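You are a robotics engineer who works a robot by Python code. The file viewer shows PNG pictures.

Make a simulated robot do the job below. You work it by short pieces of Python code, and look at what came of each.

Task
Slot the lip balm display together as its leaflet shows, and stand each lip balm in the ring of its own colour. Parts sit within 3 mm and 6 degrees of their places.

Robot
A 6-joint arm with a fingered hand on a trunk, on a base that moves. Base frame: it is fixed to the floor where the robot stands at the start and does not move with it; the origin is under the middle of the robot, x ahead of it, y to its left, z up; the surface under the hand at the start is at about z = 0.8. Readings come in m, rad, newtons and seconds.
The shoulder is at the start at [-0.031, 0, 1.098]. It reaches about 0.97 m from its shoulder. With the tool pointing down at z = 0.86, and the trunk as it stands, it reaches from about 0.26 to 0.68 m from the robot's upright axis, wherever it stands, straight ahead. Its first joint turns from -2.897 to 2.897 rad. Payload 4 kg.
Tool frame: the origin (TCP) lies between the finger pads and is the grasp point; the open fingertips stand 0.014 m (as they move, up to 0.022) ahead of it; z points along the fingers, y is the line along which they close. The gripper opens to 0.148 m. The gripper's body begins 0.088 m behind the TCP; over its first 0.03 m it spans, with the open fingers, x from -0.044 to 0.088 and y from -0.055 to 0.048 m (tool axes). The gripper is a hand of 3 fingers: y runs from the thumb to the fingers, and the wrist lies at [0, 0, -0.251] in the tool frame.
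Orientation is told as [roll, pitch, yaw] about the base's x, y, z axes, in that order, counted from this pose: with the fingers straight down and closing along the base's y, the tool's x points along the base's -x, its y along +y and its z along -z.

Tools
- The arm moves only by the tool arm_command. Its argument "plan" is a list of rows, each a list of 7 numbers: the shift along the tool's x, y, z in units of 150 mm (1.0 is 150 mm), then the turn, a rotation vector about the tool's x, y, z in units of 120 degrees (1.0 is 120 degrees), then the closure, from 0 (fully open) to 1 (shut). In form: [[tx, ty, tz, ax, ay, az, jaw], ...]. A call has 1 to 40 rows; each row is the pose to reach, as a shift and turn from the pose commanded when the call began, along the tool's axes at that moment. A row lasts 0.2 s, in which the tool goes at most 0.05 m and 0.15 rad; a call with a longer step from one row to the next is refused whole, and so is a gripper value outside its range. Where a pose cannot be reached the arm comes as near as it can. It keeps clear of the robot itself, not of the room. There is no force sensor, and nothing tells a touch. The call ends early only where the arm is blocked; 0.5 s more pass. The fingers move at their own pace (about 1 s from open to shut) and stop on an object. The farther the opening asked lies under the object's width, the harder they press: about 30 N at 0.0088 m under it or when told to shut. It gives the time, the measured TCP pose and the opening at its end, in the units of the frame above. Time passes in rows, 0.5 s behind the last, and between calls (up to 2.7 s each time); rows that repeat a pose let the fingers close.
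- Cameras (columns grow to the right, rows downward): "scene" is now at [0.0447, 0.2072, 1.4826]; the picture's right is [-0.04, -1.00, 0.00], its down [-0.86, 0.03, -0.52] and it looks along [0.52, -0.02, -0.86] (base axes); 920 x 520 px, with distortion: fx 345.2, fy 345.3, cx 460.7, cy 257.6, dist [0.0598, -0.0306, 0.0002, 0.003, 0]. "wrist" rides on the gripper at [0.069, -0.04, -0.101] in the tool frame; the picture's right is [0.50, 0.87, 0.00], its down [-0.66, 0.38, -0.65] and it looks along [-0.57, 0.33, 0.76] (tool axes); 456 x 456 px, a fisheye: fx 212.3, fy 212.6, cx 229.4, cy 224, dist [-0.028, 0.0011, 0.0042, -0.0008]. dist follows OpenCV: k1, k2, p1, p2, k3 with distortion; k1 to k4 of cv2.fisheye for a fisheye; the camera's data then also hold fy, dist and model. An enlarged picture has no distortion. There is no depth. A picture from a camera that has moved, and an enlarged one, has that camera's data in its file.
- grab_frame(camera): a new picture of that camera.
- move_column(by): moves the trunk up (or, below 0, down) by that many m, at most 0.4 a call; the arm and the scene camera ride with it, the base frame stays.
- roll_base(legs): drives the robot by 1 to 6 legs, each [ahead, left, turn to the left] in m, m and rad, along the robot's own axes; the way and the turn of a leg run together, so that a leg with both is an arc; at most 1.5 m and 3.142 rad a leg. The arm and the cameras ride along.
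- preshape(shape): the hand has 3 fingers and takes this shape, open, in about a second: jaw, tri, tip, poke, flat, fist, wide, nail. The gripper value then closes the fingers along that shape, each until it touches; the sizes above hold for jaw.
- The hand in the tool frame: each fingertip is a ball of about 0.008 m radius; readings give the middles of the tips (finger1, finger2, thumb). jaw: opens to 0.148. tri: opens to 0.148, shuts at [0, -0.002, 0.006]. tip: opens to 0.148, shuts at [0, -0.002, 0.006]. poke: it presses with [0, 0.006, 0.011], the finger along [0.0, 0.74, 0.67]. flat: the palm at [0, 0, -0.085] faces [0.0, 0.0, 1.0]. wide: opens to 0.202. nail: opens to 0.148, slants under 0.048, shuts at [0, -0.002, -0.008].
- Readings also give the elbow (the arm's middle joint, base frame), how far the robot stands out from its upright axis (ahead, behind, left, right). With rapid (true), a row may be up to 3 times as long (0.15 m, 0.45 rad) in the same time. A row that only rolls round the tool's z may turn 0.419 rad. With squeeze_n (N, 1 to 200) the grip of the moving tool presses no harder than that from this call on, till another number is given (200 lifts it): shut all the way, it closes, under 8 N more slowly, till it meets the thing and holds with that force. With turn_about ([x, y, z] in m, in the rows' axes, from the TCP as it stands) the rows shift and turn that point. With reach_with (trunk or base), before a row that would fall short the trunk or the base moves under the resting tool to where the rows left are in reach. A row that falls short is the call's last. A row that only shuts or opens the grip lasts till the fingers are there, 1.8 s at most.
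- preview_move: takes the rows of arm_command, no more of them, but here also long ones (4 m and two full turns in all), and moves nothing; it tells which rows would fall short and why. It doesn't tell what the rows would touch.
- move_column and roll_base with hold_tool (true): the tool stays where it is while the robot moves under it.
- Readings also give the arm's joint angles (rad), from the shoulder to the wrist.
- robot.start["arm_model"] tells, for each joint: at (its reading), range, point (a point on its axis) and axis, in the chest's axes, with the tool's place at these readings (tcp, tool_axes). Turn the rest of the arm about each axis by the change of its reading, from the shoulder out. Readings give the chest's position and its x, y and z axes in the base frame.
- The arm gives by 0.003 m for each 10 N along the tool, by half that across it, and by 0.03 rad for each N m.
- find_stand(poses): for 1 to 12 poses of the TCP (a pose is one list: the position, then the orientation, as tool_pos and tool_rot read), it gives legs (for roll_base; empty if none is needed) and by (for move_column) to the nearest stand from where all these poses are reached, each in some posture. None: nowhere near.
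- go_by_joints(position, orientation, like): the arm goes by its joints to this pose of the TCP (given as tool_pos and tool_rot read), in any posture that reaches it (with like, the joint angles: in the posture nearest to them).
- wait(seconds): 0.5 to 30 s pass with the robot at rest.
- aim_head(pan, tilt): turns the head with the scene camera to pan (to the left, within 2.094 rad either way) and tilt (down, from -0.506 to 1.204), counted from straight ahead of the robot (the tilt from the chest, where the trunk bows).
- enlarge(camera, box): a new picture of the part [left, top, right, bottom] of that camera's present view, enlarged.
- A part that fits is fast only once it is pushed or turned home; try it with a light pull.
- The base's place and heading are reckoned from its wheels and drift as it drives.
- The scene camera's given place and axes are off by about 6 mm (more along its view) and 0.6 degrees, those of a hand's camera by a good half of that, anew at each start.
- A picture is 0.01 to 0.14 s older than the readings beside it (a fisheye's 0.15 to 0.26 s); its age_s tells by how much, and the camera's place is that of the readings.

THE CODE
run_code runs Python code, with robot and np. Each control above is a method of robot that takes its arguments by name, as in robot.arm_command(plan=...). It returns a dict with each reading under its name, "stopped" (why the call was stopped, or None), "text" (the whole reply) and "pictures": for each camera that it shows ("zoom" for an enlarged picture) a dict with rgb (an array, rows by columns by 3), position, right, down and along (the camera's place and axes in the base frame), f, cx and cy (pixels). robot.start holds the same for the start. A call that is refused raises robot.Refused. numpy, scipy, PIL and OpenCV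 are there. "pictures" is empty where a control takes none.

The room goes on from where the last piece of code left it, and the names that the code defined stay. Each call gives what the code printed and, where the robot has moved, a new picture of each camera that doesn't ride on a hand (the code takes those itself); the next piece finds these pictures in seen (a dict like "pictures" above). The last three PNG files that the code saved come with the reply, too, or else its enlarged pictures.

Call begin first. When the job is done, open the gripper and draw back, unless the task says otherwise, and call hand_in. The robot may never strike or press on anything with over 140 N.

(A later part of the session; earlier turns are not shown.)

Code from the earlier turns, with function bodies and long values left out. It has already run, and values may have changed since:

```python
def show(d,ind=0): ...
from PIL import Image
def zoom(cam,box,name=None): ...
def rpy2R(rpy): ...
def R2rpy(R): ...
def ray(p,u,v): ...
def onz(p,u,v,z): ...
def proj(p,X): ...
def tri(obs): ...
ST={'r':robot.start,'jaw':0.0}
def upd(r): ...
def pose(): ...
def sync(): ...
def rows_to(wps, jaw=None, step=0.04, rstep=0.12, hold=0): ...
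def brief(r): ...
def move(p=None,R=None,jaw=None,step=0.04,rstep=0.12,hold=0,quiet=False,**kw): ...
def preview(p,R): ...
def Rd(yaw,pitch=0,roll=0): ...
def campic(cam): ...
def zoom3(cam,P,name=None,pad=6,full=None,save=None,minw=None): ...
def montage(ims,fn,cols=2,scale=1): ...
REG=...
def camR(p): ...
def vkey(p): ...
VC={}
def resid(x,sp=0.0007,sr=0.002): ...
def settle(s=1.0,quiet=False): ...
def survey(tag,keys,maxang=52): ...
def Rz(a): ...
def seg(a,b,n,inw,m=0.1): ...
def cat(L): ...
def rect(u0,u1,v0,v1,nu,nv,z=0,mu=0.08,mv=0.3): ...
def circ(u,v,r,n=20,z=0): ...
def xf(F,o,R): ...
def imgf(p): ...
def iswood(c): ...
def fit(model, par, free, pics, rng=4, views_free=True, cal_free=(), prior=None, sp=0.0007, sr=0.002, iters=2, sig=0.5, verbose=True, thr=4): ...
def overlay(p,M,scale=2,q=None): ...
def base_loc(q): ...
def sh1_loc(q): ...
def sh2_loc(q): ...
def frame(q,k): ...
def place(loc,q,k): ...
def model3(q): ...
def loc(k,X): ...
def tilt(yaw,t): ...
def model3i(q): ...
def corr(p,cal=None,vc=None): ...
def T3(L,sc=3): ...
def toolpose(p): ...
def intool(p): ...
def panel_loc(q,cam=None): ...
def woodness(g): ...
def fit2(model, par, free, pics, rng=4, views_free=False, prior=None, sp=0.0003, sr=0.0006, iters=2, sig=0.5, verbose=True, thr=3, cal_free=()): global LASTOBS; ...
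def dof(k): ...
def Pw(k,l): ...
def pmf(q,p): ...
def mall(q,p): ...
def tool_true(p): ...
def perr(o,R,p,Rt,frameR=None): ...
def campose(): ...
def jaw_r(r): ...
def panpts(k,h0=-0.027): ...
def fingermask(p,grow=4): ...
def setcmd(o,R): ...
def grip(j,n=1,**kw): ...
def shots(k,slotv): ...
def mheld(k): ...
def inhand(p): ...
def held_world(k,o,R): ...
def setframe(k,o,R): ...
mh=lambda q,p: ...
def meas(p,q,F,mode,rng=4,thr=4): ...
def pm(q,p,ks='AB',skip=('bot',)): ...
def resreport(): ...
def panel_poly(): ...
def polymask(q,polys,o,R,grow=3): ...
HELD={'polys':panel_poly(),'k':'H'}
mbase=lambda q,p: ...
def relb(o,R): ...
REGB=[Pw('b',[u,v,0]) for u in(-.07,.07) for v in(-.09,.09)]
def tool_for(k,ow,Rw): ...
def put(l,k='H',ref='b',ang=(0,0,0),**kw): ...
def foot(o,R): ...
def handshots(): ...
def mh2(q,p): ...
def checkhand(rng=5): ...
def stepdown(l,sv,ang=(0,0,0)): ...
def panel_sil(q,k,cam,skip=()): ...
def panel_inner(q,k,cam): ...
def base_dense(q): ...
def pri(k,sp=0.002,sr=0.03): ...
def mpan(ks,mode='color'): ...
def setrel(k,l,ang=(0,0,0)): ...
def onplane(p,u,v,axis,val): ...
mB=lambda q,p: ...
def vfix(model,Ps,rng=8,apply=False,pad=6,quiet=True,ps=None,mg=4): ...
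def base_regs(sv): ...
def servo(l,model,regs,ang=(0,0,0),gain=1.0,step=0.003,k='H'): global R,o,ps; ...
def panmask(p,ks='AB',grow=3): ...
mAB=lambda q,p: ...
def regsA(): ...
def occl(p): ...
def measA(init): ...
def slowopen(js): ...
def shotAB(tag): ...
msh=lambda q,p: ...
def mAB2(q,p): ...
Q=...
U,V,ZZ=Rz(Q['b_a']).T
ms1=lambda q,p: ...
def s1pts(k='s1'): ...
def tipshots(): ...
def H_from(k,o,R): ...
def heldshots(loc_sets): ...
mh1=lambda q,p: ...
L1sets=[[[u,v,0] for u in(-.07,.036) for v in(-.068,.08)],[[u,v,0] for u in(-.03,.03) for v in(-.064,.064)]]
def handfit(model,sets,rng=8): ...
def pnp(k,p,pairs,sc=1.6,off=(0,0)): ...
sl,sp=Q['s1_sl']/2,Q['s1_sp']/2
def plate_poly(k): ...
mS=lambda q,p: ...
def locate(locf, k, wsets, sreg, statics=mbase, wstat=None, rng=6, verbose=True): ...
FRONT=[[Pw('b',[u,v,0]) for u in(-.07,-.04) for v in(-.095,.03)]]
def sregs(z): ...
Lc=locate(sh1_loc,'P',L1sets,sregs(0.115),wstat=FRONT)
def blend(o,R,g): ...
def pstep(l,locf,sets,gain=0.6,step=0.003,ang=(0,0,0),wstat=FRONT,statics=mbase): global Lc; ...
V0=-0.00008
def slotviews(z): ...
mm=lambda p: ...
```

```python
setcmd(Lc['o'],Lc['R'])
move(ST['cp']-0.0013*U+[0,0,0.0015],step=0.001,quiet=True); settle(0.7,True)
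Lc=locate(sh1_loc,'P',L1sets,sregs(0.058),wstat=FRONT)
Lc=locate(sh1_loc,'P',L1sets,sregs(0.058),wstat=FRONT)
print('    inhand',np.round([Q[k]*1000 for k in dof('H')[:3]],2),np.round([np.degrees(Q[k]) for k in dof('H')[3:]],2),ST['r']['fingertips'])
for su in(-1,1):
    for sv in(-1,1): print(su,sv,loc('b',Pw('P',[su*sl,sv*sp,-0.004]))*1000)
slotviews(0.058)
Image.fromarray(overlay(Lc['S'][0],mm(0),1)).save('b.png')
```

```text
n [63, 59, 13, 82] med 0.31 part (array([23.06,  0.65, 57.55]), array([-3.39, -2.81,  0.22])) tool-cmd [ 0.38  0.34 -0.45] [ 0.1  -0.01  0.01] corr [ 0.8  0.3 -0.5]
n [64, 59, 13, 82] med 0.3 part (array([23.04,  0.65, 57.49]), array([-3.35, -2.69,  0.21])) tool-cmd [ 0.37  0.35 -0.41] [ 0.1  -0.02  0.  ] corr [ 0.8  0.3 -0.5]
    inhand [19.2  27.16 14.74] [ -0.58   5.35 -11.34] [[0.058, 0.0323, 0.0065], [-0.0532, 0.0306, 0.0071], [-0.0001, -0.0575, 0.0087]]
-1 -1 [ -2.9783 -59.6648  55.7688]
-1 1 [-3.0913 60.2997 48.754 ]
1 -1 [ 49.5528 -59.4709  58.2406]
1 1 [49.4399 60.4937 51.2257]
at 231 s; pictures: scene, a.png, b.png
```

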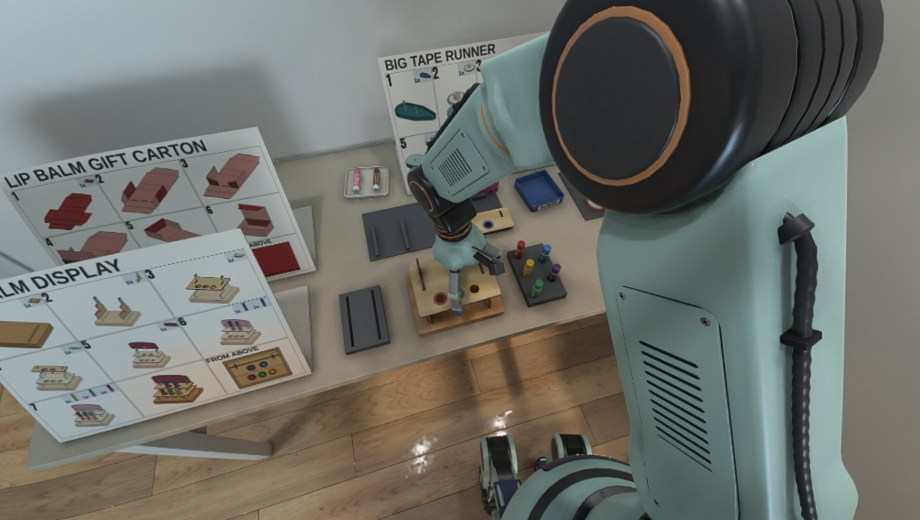

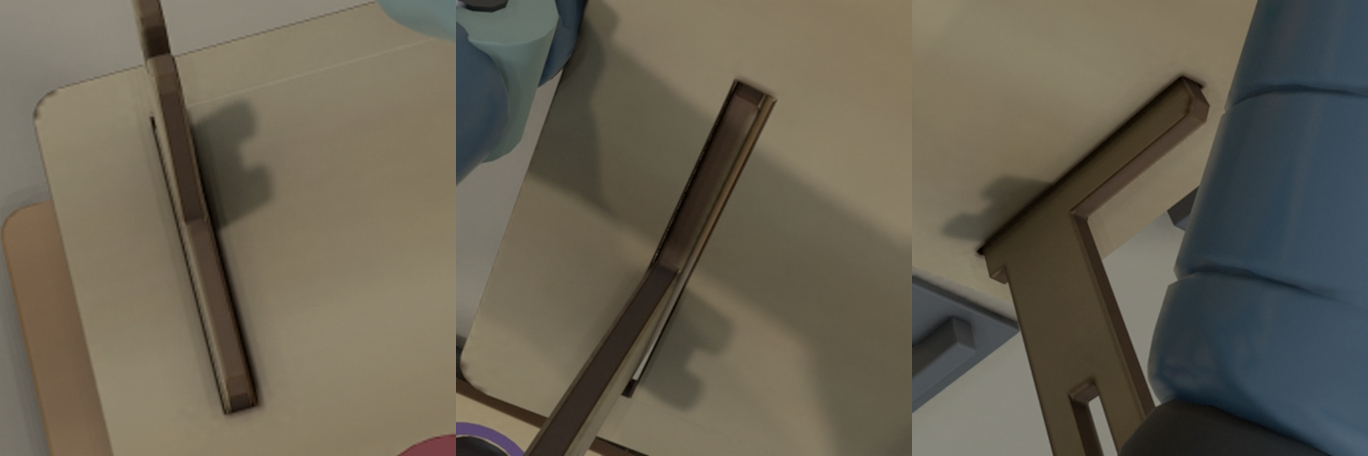

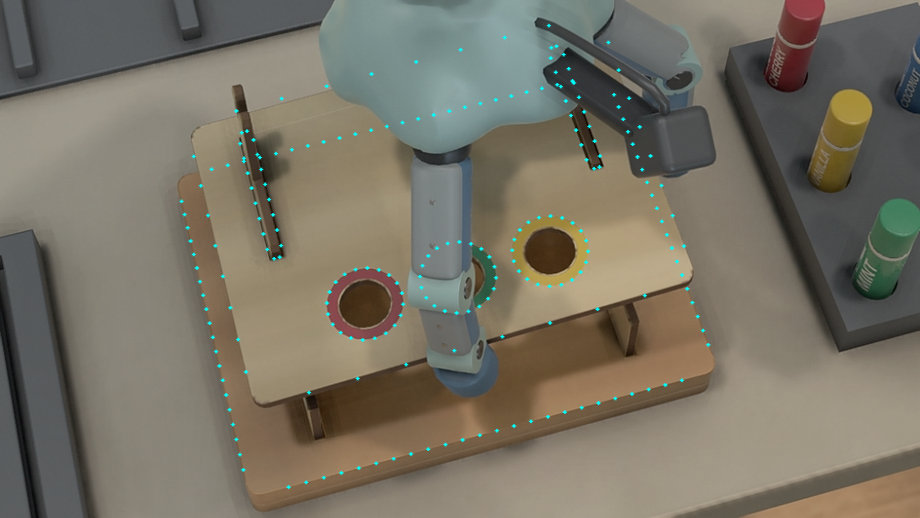

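```python
def sh1_ns(q):
    return dict(rings=(cat([circ(q['s1_ru'],s*q['s1_rv'],q['rr'],32) for s in(-1,0,1)]),'ring',0.8),
                out=(rect(q['s1_u0'],q['s1_u1'],-q['s1_w']/2,q['s1_w']/2,14,18,0,.08,.06),'out',0.6))
def report(k='P'):
    print('    inhand',np.round([Q[k_]*1000 for k_ in dof('H')[:3]],2),np.round([np.degrees(Q[k_]) for k_ in dof('H')[3:]],2))
    print('    slot ends',[np.round(loc('b',Pw(k,[su*sl,sv*sp,-0.004]))*1000,1).tolist() for sv in(-1,1) for su in(-1,1)])
Lc=locate(sh1_ns,'P',L1sets,sregs(0.058),wstat=FRONT); report(); print(VC[vkey(Lc['S'][0])]*1000)
setcmd(Lc['o'],Lc['R'])
move(ST['cp']+[0,0,0.0025],step=0.001,quiet=True); settle(0.7,True)
Lc=locate(sh1_ns,'P',L1sets,sregs(0.058),wstat=FRONT); report(); print(VC[vkey(Lc['S'][0])]*1000)
slotviews(0.058)
```

```text
n [81, 74, 13, 106] med 0.18 part (array([23.16,  0.35, 55.03]), array([-3.79, -0.12, -0.09])) tool-cmd [ 0.36  0.23 -0.64] [ 0.1  -0.06 -0.2 ] corr [ 0.6  0.3 -0.7]
    inhand [19.61 27.5  11.36] [-0.07  3.84 -7.31]
    slot ends [[-3.2, -59.8, 55.0], [49.4, -59.9, 55.1], [-3.0, 60.1, 47.0], [49.6, 60.0, 47.1]]
[ 0.0313 -0.0159  0.0583  0.0106 -0.0315 -0.0067]
n [85, 74, 13, 107] med 0.18 part (array([23.37,  0.44, 57.13]), array([-3.86, -0.11, -0.2 ])) tool-cmd [ 0.05 -0.08 -0.31] [-0.07  0.06  0.01] corr [ 0.2 -0.9  0. ]
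    inhand [19.79 27.66 11.3 ] [-0.21  3.89 -7.29]
    slot ends [[-3.1, -59.7, 57.1], [49.5, -59.9, 57.2], [-2.7, 60.2, 49.0], [49.9, 60.0, 49.1]]
[ 0.0332 -0.0317  0.0401 -0.0011 -0.0283  0.0027]
at 233 s; pictures: scene, a.png
```

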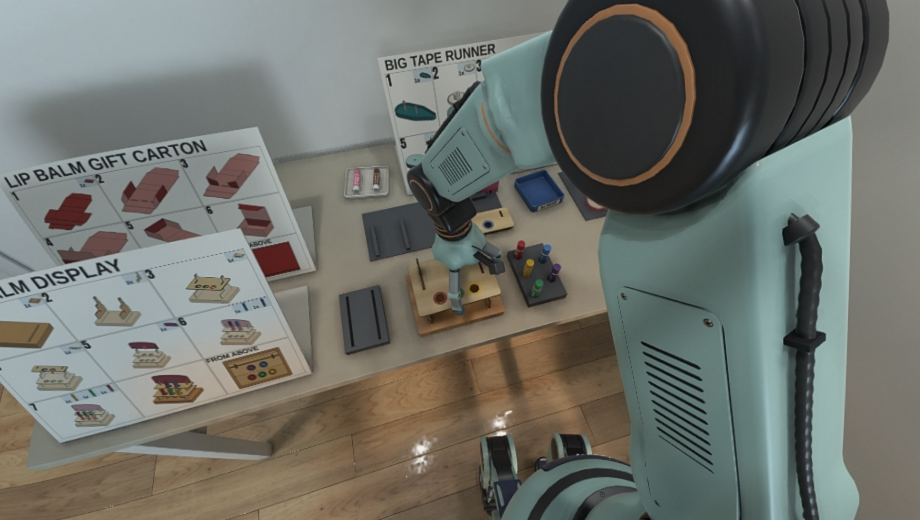

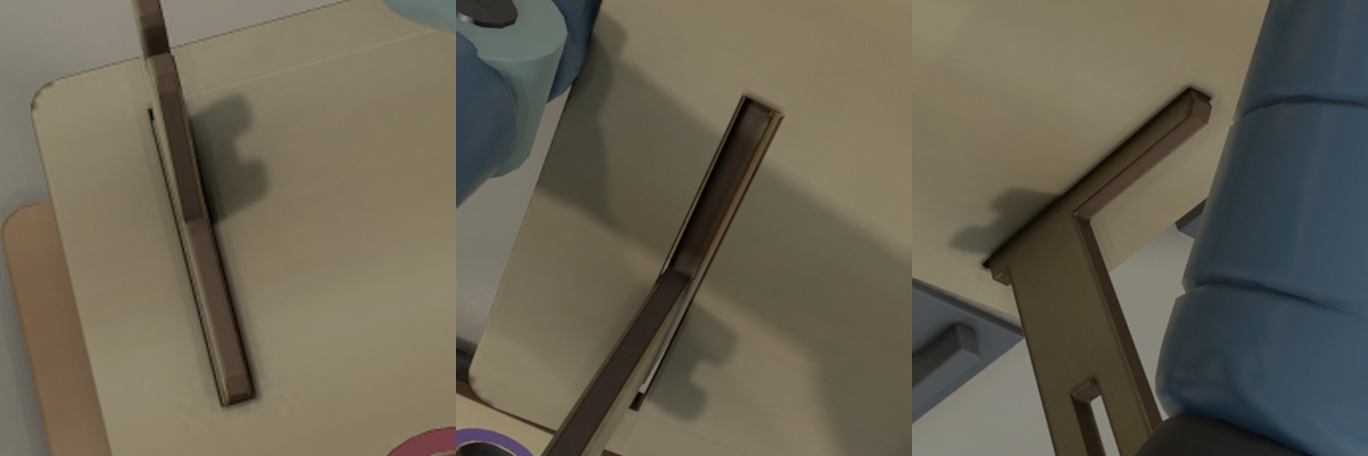

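```python
def mposts(ks):
    def f(q,p):
        M={}
        for k in ks:
            M.update({n:(F,'color',1) for n,F in panel_sil(q,k,p['position'],('bot','front','back','top1','rise2','top2','back2')).items()})
            M.update({n:v for n,v in panel_inner(q,k,p['position']).items() if 'post' in n})
        return M
    return f
full=campic('wrist')
pa=zoom3('wrist',[Pw('A',l) for l in([-.005,0,.03],[.05,0,.03],[.025,0,.072],[.046,0,.072])],full=full)
pb=zoom3('wrist',[Pw('B',l) for l in([-.005,0,.03],[.05,0,.03],[.025,0,.072],[.046,0,.072])],full=full)
def slotpts(q): return {'s':np.array([Pw('P',[su*sl,sv*sp+w*0.00255,z]) for su in(-1,1) for sv in(-1,1) for w in(-1,0,1) for z in(0,)])}
def steppts(): return {'t':np.array([Pw(k,[u,w*.0018,z]) for k in 'AB' for (u,z) in((Q['p_ua'],.028),(Q['p_ua']+.002,.03),(Q['p_ub'],.03),(Q['p_uc'],.03)) for w in(-1,1)])}
montage([overlay(p,{**mposts('AB')(Q,p),**slotpts(Q),**steppts()},2) for p in(pa,pb)],'a.png',2,0.85)
```

```text
at 233 s; pictures: a.png
```

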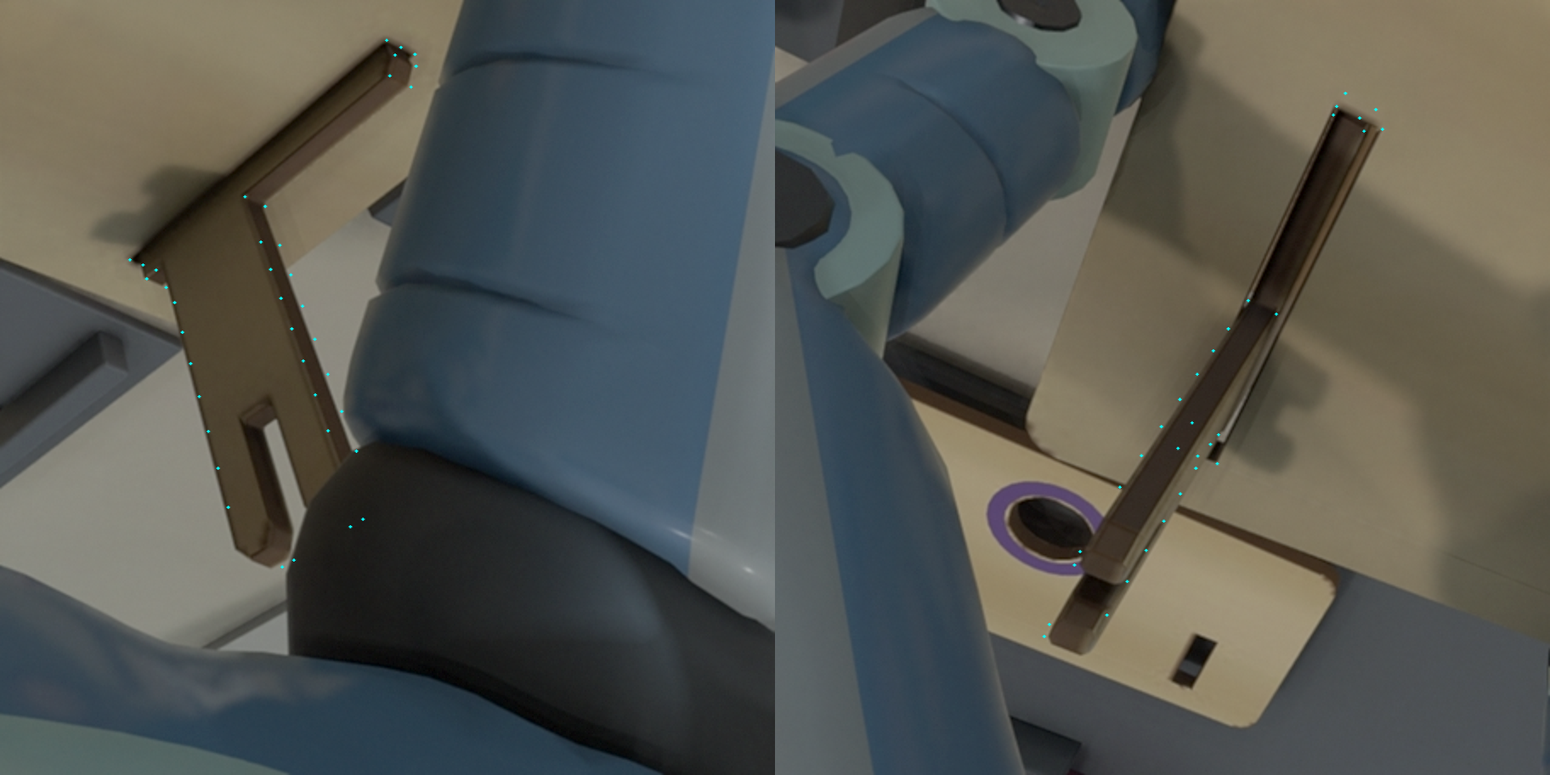

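```python
blend(Lc['o'],Lc['R'],1.0)
def pstep(l,locf,sets,gain=0.6,step=0.003,ang=(0,0,0),wstat=FRONT,statics=mbase,rstep=0.012):
    global Lc
    put(l,step=step,ang=ang,rstep=rstep); settle(0.7,True)
    Lc=locate(locf,'P',sets,sregs(l[2]),wstat=wstat,statics=statics); report()
    blend(Lc['o'],Lc['R'],gain)
pstep([0.0225,V0,0.0565],sh1_ns,L1sets,gain=0.5,step=0.001,ang=(-3.3,0,0))
pstep([0.0225,V0,0.0548],sh1_ns,L1sets,gain=0.3,step=0.001,ang=(-1.7,0,0))
slotviews(0.055)
```

```text
n [83, 73, 12, 106] med 0.18 part (array([21.98, -0.02, 56.94]), array([-3.33, -0.23, -0.21])) tool-cmd [-0.6   0.11  0.33] [-0.01 -0.24 -0.15] corr [ 0.3 -0.4 -1.8]
    inhand [19.81 27.69 11.32] [-0.24  3.92 -7.31]
    slot ends [[-4.5, -60.1, 56.3], [48.1, -60.3, 56.5], [-4.1, 59.8, 49.3], [48.5, 59.6, 49.6]]
n [84, 70, 13, 106] med 0.17 part (array([21.94,  0.06, 54.53]), array([-1.77, -0.25,  0.24])) tool-cmd [-0.4   0.09 -0.38] [-0.04 -0.26  0.26] corr [-0.3 -0.1 -0.1]
    inhand [19.8  27.68 11.37] [-0.23  3.95 -7.36]
    slot ends [[-4.1, -60.2, 52.3], [48.5, -60.0, 52.5], [-4.6, 59.9, 48.6], [48.0, 60.1, 48.8]]
at 235 s; pictures: scene, a.png
```

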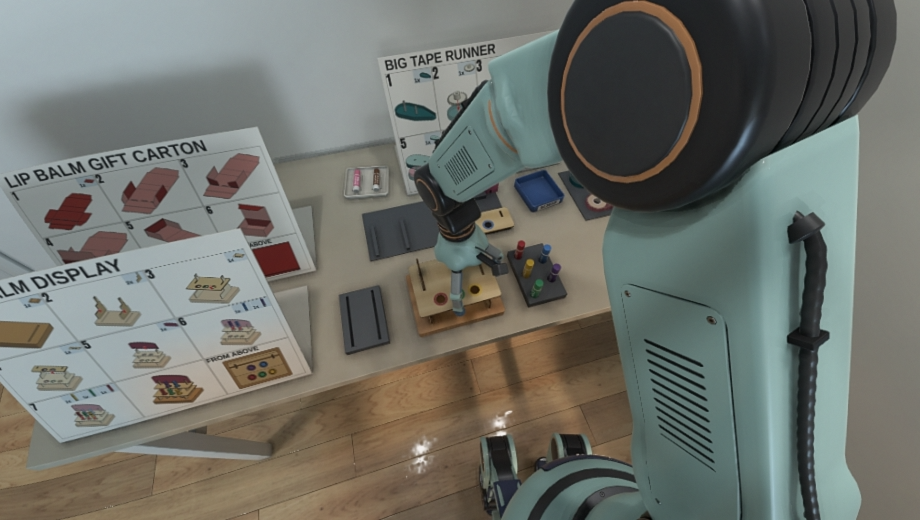

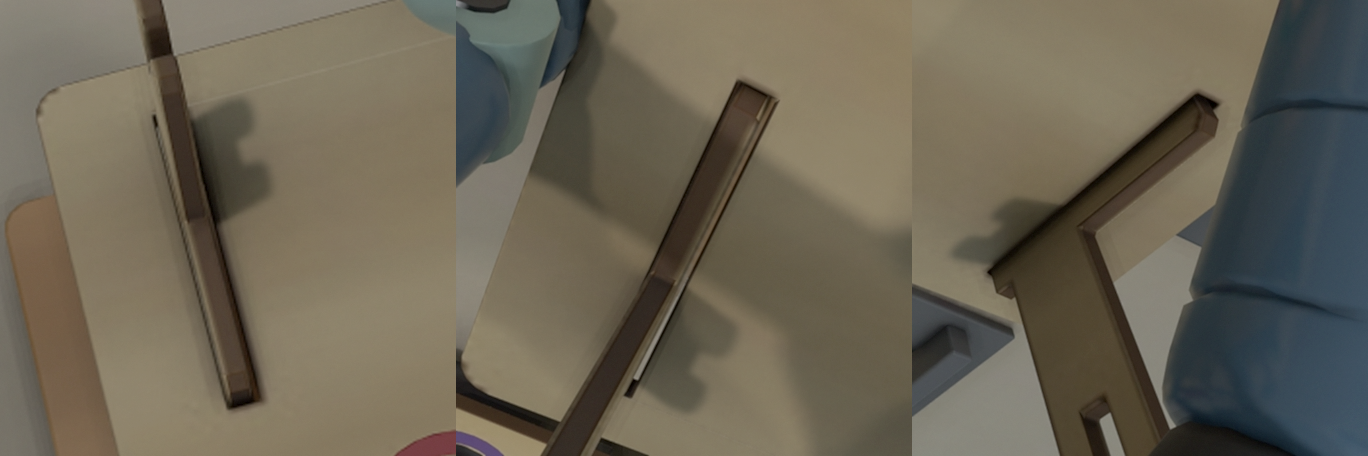

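```python
for z in(0.051,0.046,0.040,0.0355):
    h=np.array([Q['H_rx'],Q['H_ry']])
    pstep([0.0226,V0,z],sh1_ns,L1sets,gain=0.4,step=0.0015)
    if np.degrees(np.abs(h-[Q['H_rx'],Q['H_ry']])).max()>0.7: print('slip'); break
print([loc('b',Lc['o']+Lc['R']@(np.array(f)+[0,0,0.008]))*1000 for f in ST['r']['fingertips']])
slotviews(0.035)
Image.fromarray(overlay(Lc['S'][0],{},1)).save('b.png')
```

```text
n [84, 75, 12, 105] med 0.17 part (array([23.13, -2.29, 51.3 ]), array([-0.29,  0.08, -0.01])) tool-cmd [ 0.18 -0.42  0.31] [ 0.04  0.01 -0.1 ] corr [-0.7 -0.3 -1.6]
    inhand [20.11 25.95 11.25] [-0.12  3.66 -7.32]
    slot ends [[-3.2, -62.4, 47.6], [49.4, -62.4, 47.6], [-3.2, 57.8, 47.0], [49.4, 57.8, 47.0]]
n [77, 68, 11, 108] med 0.18 part (array([21.68, -0.13, 46.47]), array([ 0.14, -0.09, -0.14])) tool-cmd [-1.01 -0.43  0.28] [0.23 0.01 0.  ] corr [-0.1 -0.4 -0.8]
    inhand [20.19 26.38 11.41] [-0.26  3.63 -7.49]
    slot ends [[-4.8, -60.1, 42.3], [47.8, -60.3, 42.4], [-4.5, 60.0, 42.6], [48.1, 59.9, 42.7]]
n [75, 66, 13, 109] med 0.17 part (array([22.56, -0.4 , 40.18]), array([ 0.46, -0.1 , -0.1 ])) tool-cmd [ 0.06 -0.38  0.29] [ 0.09 -0.31 -0.12] corr [ 1.  -0.8 -0.4]
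    inhand [20.09 26.52 11.16] [-0.2   3.99 -7.28]
    slot ends [[-3.8, -60.4, 35.7], [48.8, -60.5, 35.7], [-3.6, 59.8, 36.6], [49.0, 59.7, 36.7]]
n [70, 61, 19, 108] med 0.17 part (array([22.47, -0.41, 35.46]), array([-0.17, -0.  , -0.05])) tool-cmd [-0.08 -0.51 -0.  ] [-0.03  0.04 -0.08] corr [ 0.6  0.3 -1.1]
    inhand [19.98 26.7  11.2 ] [-0.16  3.86 -7.33]
    slot ends [[-3.9, -60.5, 31.6], [48.7, -60.5, 31.6], [-3.8, 59.7, 31.3], [48.8, 59.6, 31.3]]
[array([-58.9066,   2.181 ,  19.5348]), array([52.0238, -0.6368,  5.7425]), array([  0.0118, -86.5155,  15.0394])]
at 243 s; pictures: scene, a.png, b.png
```

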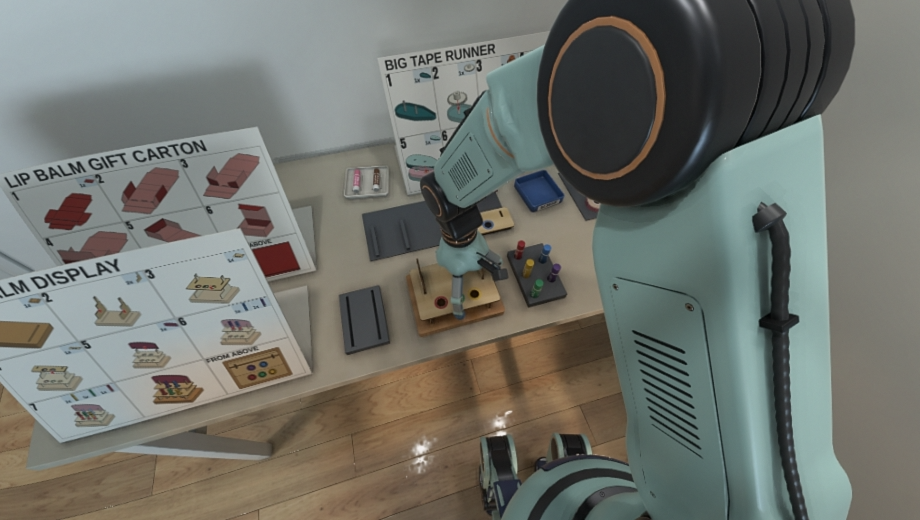

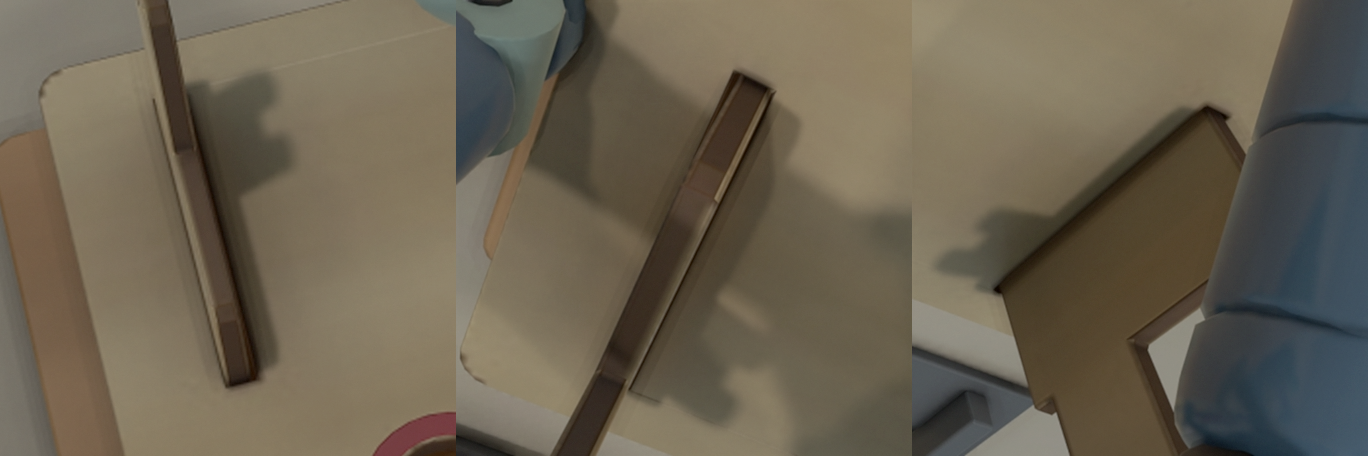

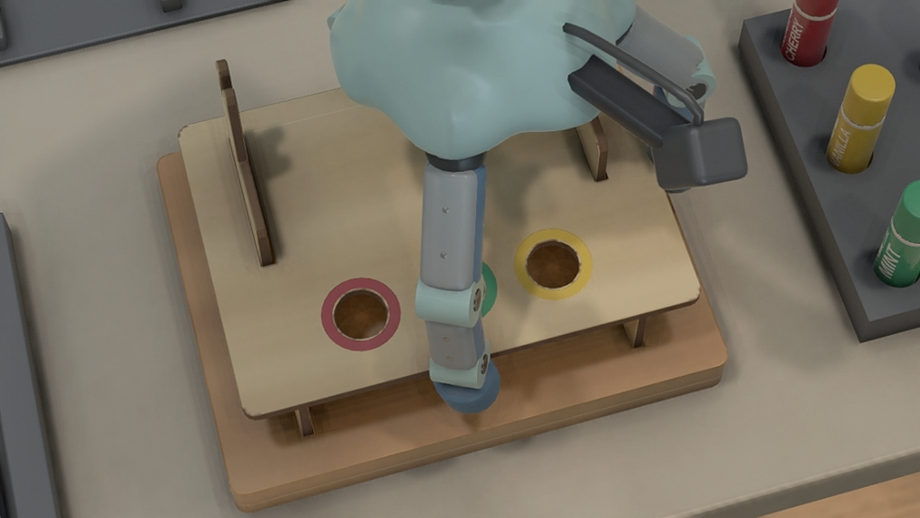

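```python
put([0.0226,V0-0.0003,0.0335],step=0.001); settle(0.5,True)
grip(0.4,squeeze_n=5)
Lc=locate(sh1_ns,'P',L1sets,sregs(0.034),wstat=FRONT); report()
r=slowopen((0.2,0.17,0.14,0.11)); print(r['fingertips'])
Image.fromarray(overlay(zoom3('scene',sregs(0.034)[0]),{},1)).save('b.png')
montage([overlay(p,{},1) for p in tipshots()],'a.png',3)
```

```text
jaw 0.4 gap 0.1212 [[58.7, 30.6, 6.8], [-58.2, 30.3, 6.3], [-0.3, -66.7, 8.0]] [0.368, 0.1799, 0.8456]
n [73, 63, 20, 109] med 0.19 part (array([23.4 , -0.21, 32.77]), array([ 1.23, -0.01, -0.03])) tool-cmd [-0.13  0.07 -0.36] [-0.21 -0.03 -0.1 ] corr [ 1.4  0.8 -0.7]
    inhand [20.88 26.82 11.04] [-0.06  5.25 -7.25]
    slot ends [[-2.9, -60.2, 27.5], [49.7, -60.2, 27.5], [-2.9, 60.0, 30.1], [49.7, 59.9, 30.1]]
[[0.0634, 0.037, 0.0065], [-0.0638, 0.0373, 0.0062], [-0.0006, -0.0738, 0.0061]]
at 255 s; pictures: scene, b.png, a.png
```

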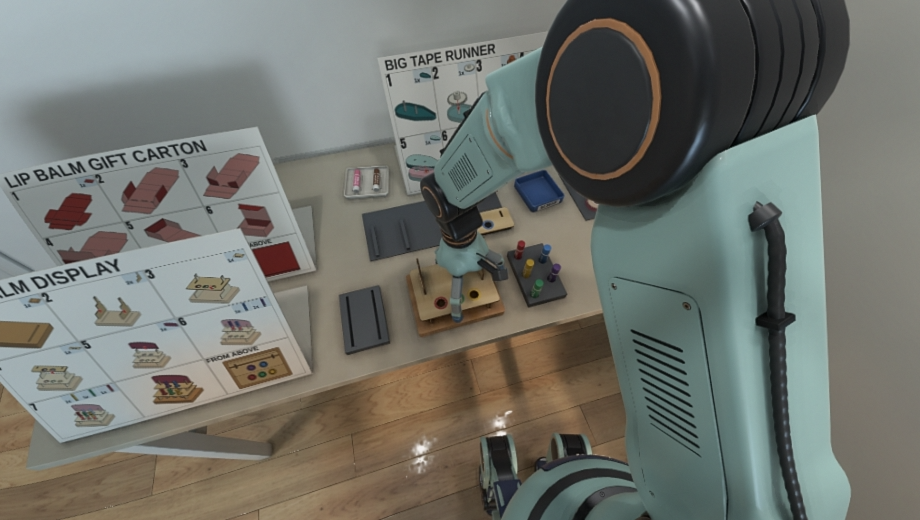

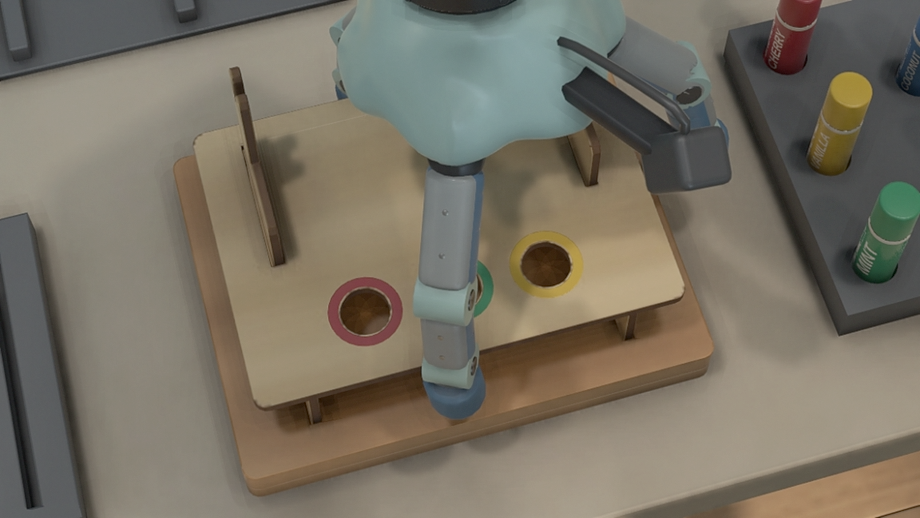

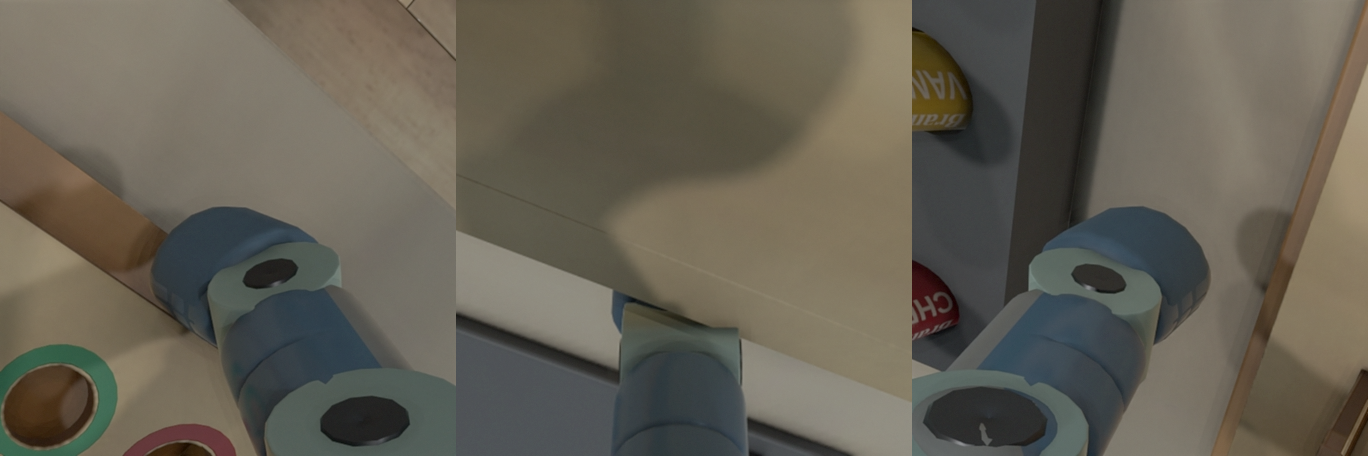

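```python
HELD.clear()
move(ST['cp']+0.0012*U+[0,0,0.002],jaw=0.0,hold=3,quiet=True)
up=-ST['cR'][:,2]
move(ST['cp']+0.04*up,step=0.006,quiet=True)
move(ST['cp']+[0,0,0.08],step=0.02,quiet=True)
move(Pw('b',[0.07,-0.05,0.18]),Rd(-76),quiet=True); settle(0.7,True)
setrel('s1',[0.023,0,0.0313])
ms1=lambda q,p:place(sh1_ns,q,'s1')
def assembly_shots(z=0.1):
    s=zoom3('scene',REGB+[Pw('b',[0.05,v,z]) for v in(-.08,.08)],pad=3); s['mask']=fingermask(s,2)
    w=zoom3('wrist',REGB+[Pw('b',[0.05,v,z]) for v in(-.07,.07)],pad=2); w['mask']=fingermask(w,2)
    return s,w
s,w=assembly_shots()
def basemask(p,parts): 
    m=fingermask(p,2)
    for k in parts: m|=polymask(corr(p),plate_poly(k),*frame(Q,k),grow=8)
    return m
def refit_base(s,parts):
    # base pose from the head camera; everything on it moves along
    rel={k:relb(*frame(Q,k)) for k in ['A','B']+parts}
    Q.update(fit2(mbase,Q,['b_x','b_y','b_a'],[dict(s,mask=basemask(s,parts))],rng=6,iters=3))
    for k,(l,a) in rel.items(): setrel(k,l/1000,a)
refit_base(s,['s1'])
Q=fit2(ms1,Q,['s1_x','s1_y','s1_a'],[s],rng=6,iters=3); print(relb(*frame(Q,'s1')))
fit2(ms1,Q,[],[w],rng=8,iters=3,views_free=True,sp=0.002,sr=0.002); print(VC[vkey(w)]*1000)
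mall_=lambda p:{**mbase(Q,p),**ms1(Q,p),**mposts('AB')(Q,p)}
Image.fromarray(overlay(s,mall_(s),1)).save('a.png'); Image.fromarray(overlay(w,mall_(w),2)).save('b.png')
```

```text
n 46 med|r| 0.102 rms 0.188 per pic [(46, 0.1)]
b_x=360.23(0.07)  b_y=206.12(0.08)  b_a=14.04d(0.07)
n 127 med|r| 0.165 rms 0.292 per pic [(127, 0.16)]
s1_x=382.84(0.04)  s1_y=211.96(0.05)  s1_a=14.05d(0.05)
(array([23.36,  0.18, 31.3 ]), array([0.  , 0.  , 0.01]))
n 119 med|r| 0.105 rms 0.39 per pic [(119, 0.1)]

[ 0.4049 -0.085   1.1932 -0.0715  0.1201 -0.0621]
at 263 s; pictures: scene, a.png, b.png
```

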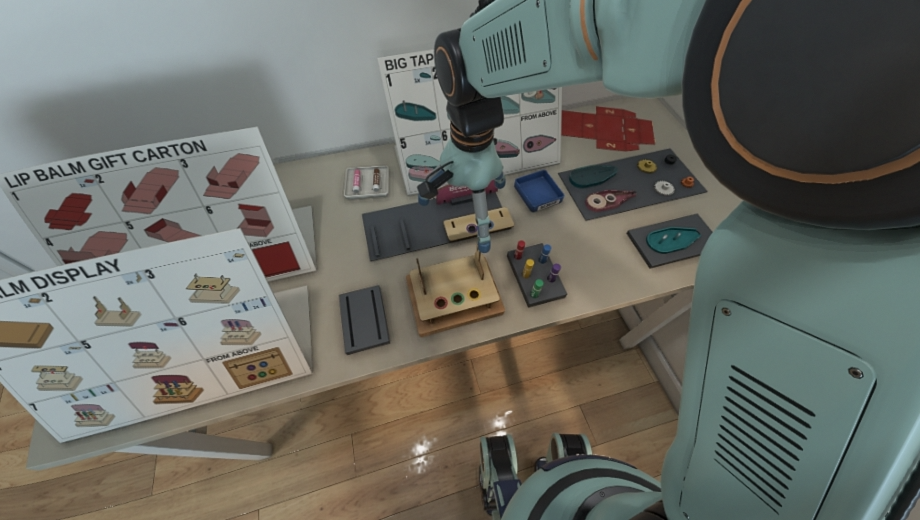

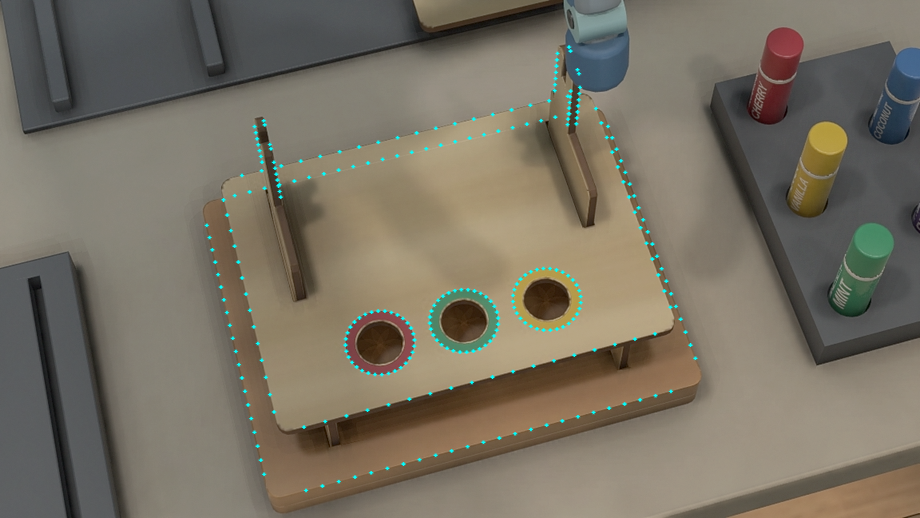

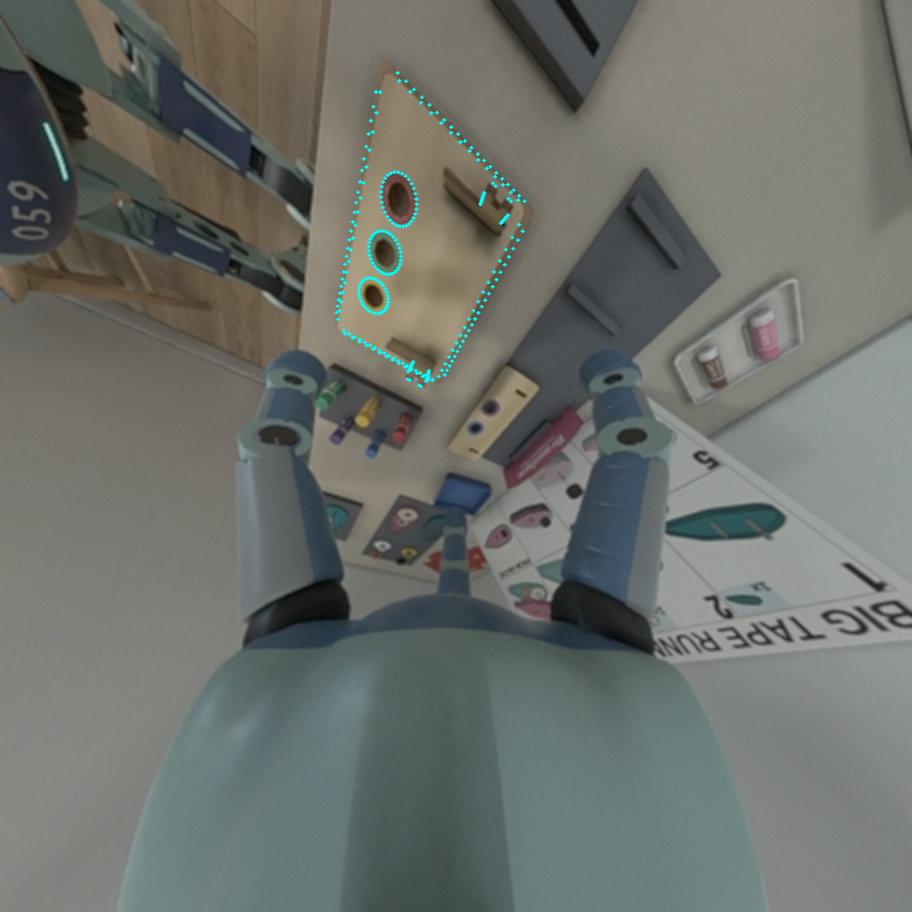

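```python
def sh2_d(q):
    return dict(slots=(cat([rect(-q['s2_sl']/2,q['s2_sl']/2,s*q['s2_sp']/2-q['s2_sw']/2,s*q['s2_sp']/2+q['s2_sw']/2,6,2,0,.12) for s in(-1,1)]),'slot',0.7),
                rings=(cat([circ(q['s2_ru'],s*q['s2_rv'],q['rr'],32) for s in(-1,1)]),'ring',0.8),
                out=(rect(q['s2_u0'],q['s2_u1'],-q['s2_w']/2,q['s2_w']/2,8,20,0,.15,.06),'out',0.6))
def sh2_ns(q): d=sh2_d(q); d.pop('slots'); return d
ms2=lambda q,p:place(sh2_d,q,'s2')
def s2pts(): return [Pw('s2',[u,v,0]) for u in(Q['s2_u0'],Q['s2_u1']) for v in(-.08,.08)]
G2=np.array([-0.0001,0,0.0043]); R2=Rd(np.degrees(Q['s2_a'])-90)
preview(Pw('s2',G2),R2)
move(Pw('s2',G2+[0,0,0.16]),R2,jaw=0.27,quiet=True)
move(Pw('s2',G2+[0,0,0.06]),R2,step=0.025,quiet=True); settle(0.7,True)
ps,o,R=vfix(ms2,[s2pts()],rng=8); blend(o,R,0.8)
ph=zoom3('wrist',REG['hdr'],'x1_hdr')
move(Pw('s2',G2+[0,0,0.017]),R2,step=0.015,quiet=True); settle(0.7,True)
ps,o,R=vfix(ms2,[s2pts()],rng=6); blend(o,R,0.5); print(loc('s2',o)*1000)
ph2=zoom3('wrist',REG['hdr'],'x2_hdr')
montage([overlay(ps[0],ms2(Q,0)),overlay(ph,{})],'a.png',2,0.8)
```

```text
every row is in reach
fingertips at the last pose, as now bent (base frame): [[0.576, 0.226, 0.815], [0.61, 0.088, 0.815], [0.474, 0.127, 0.815]]
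fix n 114 med 0.13 vision-cmd mm [ 0.84  1.92 -0.59] deg [-0.15  0.12  0.43] | corr [ 0.89  0.14 -0.25] [ 0.01  0.01 -0.08]
fix n 120 med 0.15 vision-cmd mm [-0.65 -0.57 -0.17] deg [ 0.38  0.09 -0.11] | corr [0.25 0.08 0.58] [-0.01  0.02 -0.04]
[-0.7521 -0.5683 21.1264]
at 267 s; pictures: scene, a.png
```

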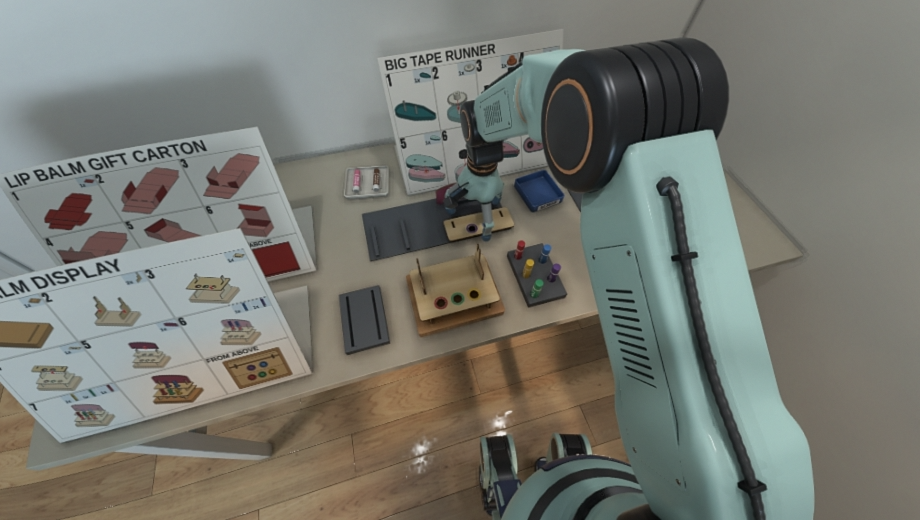

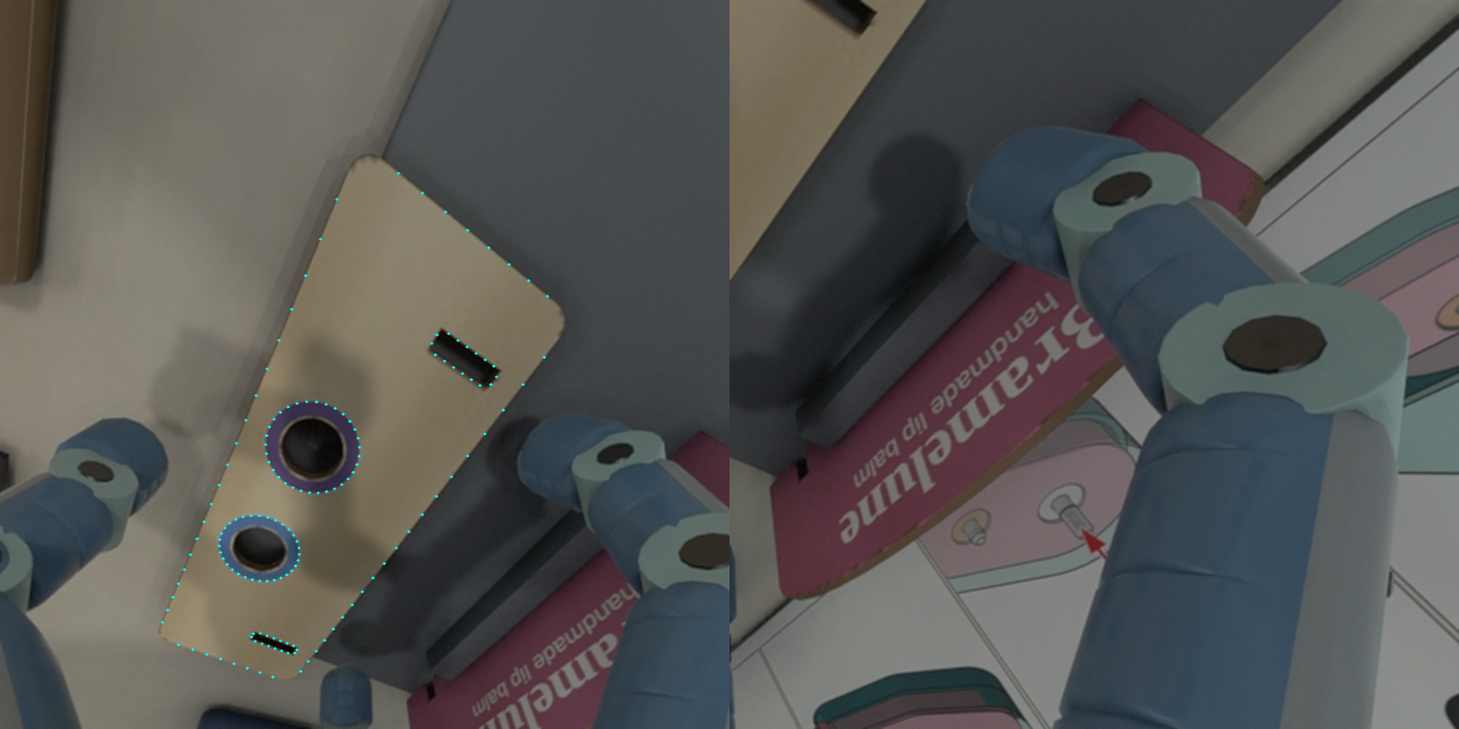

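```python
move(Pw('s2',G2),R2,step=0.005,quiet=True); settle(0.7,True)
ps,o,R=vfix(ms2,[s2pts()],rng=6); print(loc('s2',o)*1000)
if abs(loc('s2',o)[2]-G2[2])>0.0007:
    blend(o,R,0.8); move(Pw('s2',G2),R2,step=0.005,quiet=True); settle(0.7,True)
    ps,o,R=vfix(ms2,[s2pts()],rng=6); print(loc('s2',o)*1000)
# for this grip the hand frame is turned by 90 deg against the shelf
H_from('s2',o,R); print(np.round([Q[k_]*1000 for k_ in dof('H')[:3]],2),np.round([np.degrees(Q[k_]) for k_ in dof('H')[3:]],2))
grip(0.42,squeeze_n=5)
grip(0.62,n=3,squeeze_n=5)
L2sets=[[[u,v,0] for u in(-.043,.017) for v in(-.08,.08)]]
mh2_=lambda q,p:place(sh2_d,q,'H')
hp=handfit(mh2_,L2sets,8)
montage([overlay(p,{},1) for p in tipshots()],'a.png',3); montage([overlay(p,mh2_(Q,p)) for p in hp],'b.png',1,0.8)
```

```text
fix n 117 med 0.15 vision-cmd mm [ 2.12  0.1  -0.77] deg [ 0.36  0.05 -0.1 ] | corr [ 1.09  0.5  -0.76] [ 0.01  0.02 -0.05]
[2.0161 0.11   3.5328]
fix n 118 med 0.19 vision-cmd mm [-0.13 -0.45  0.32] deg [-0.06  0.08 -0.09] | corr [0.91 0.43 0.14] [-0.02  0.02 -0.08]
[-0.2272 -0.4488  4.6191]
[-0.45  0.23 -4.62] [90.09  0.06 -0.08]
jaw 0.42 gap 0.0848 [[43.3, 25.1, 5.6], [-42.6, 24.8, 6.4], [0.3, -50.9, 5.9]] [0.5534, 0.1461, 0.8219]
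jaw 0.62 gap 0.0762 [[37.1, 22.2, 5.9], [-37.0, 22.4, 5.3], [0.1, -48.7, 6.0]] [0.5535, 0.1462, 0.822]
n 109 med|r| 0.181 rms 0.321 per pic [(109, 0.18)]
H_x=-0.03(0.05)  H_y=-0.73(0.06)  H_z=-4.12(0.13)  H_a=89.99d(0.08)  H_rx=-0.14d(0.12)  H_ry=-0.96d(0.37)
at 274 s; pictures: scene, a.png, b.png
```

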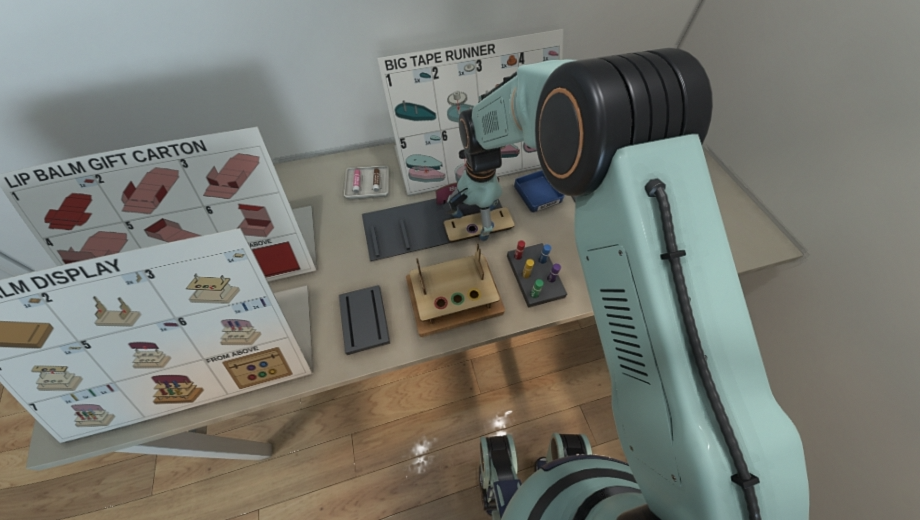

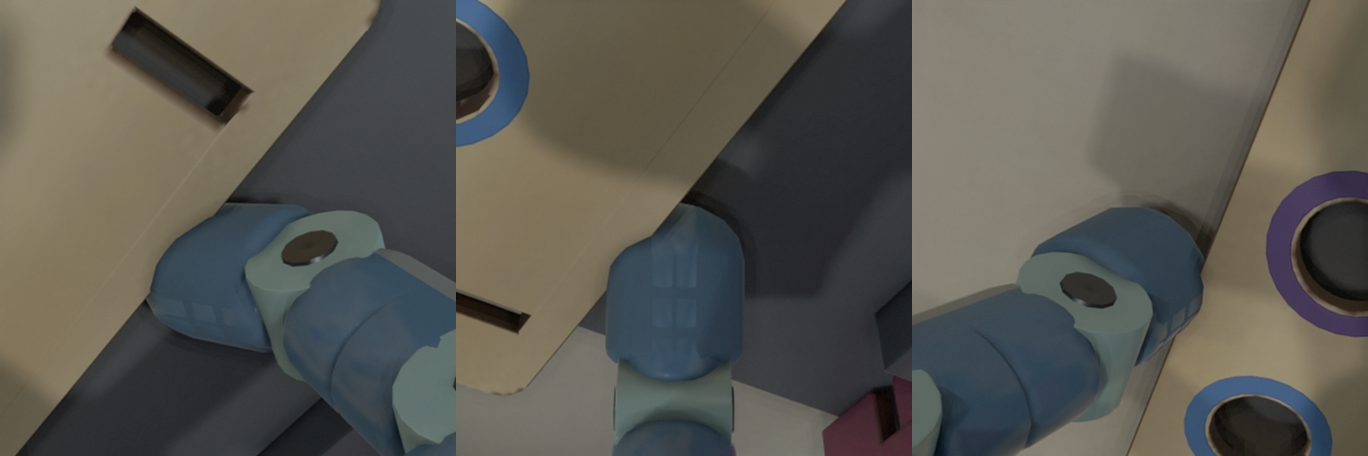

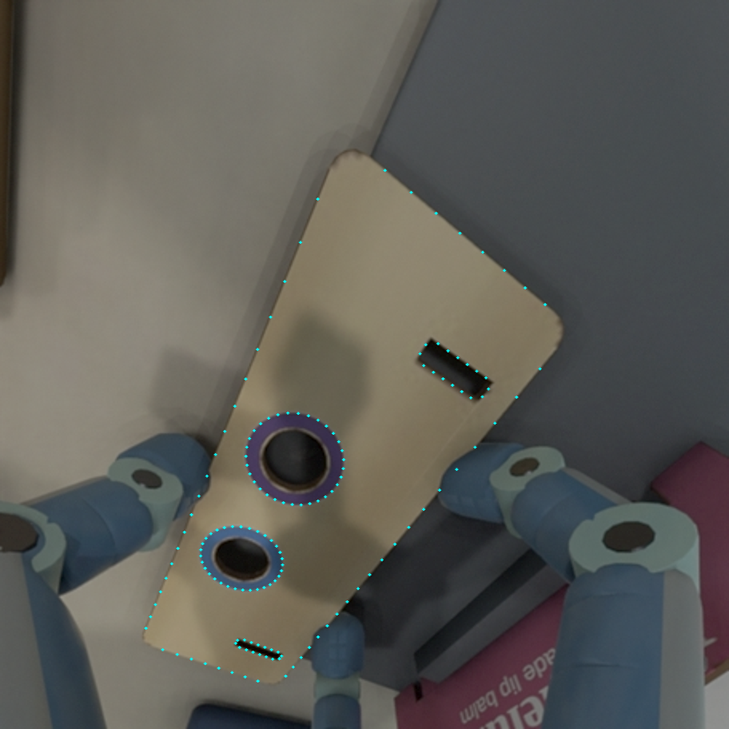

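```python
L2sets=[[[u,v,0] for u in(-.043,.017) for v in(-.08,.08)],[[u,v,0] for u in(-.043,.017) for v in(-.08,.035)]]
move(ST['cp']+[0,0,0.012],step=0.003,quiet=True); r=settle(1.5,True); print(r['fingertips'])
hp=handfit(mh2_,L2sets,6)
if abs(Q['H_z']+0.004)<0.002 and abs(np.degrees(Q['H_ry']))<4:
    HELD.update(polys=plate_poly('s2'),k='H')
    move(ST['cp']+[0,0,0.115],step=0.012,quiet=True)
    put([0.0355,V0,0.125],step=0.012)
    put([0.0355,V0,0.113],step=0.005); settle(0.8,True)
    hp=handfit(mh2_,L2sets,6)
Image.fromarray(overlay(zoom3('scene',sregs(0.113)[0]),{},1)).save('a.png')
Image.fromarray(overlay(dict(campic('wrist'),cam='wrist',t=-1),{},2)).save('b.png')
```

```text
[[0.0371, 0.0222, 0.0059], [-0.037, 0.0224, 0.0053], [0.0001, -0.0487, 0.006]]
n 189 med|r| 0.203 rms 0.51 per pic [(108, 0.17), (81, 0.27)]
H_x=-0.08(0.04)  H_y=-0.86(0.03)  H_z=-4.20(0.08)  H_a=90.04d(0.04)  H_rx=-0.46d(0.07)  H_ry=-1.07d(0.20)
n 152 med|r| 0.262 rms 0.594 per pic [(83, 0.23), (69, 0.29)]
H_x=-0.61(0.04)  H_y=-0.64(0.03)  H_z=-4.35(0.10)  H_a=90.48d(0.05)  H_rx=-0.19d(0.09)  H_ry=-0.65d(0.24)
at 285 s; pictures: scene, a.png, b.png
```

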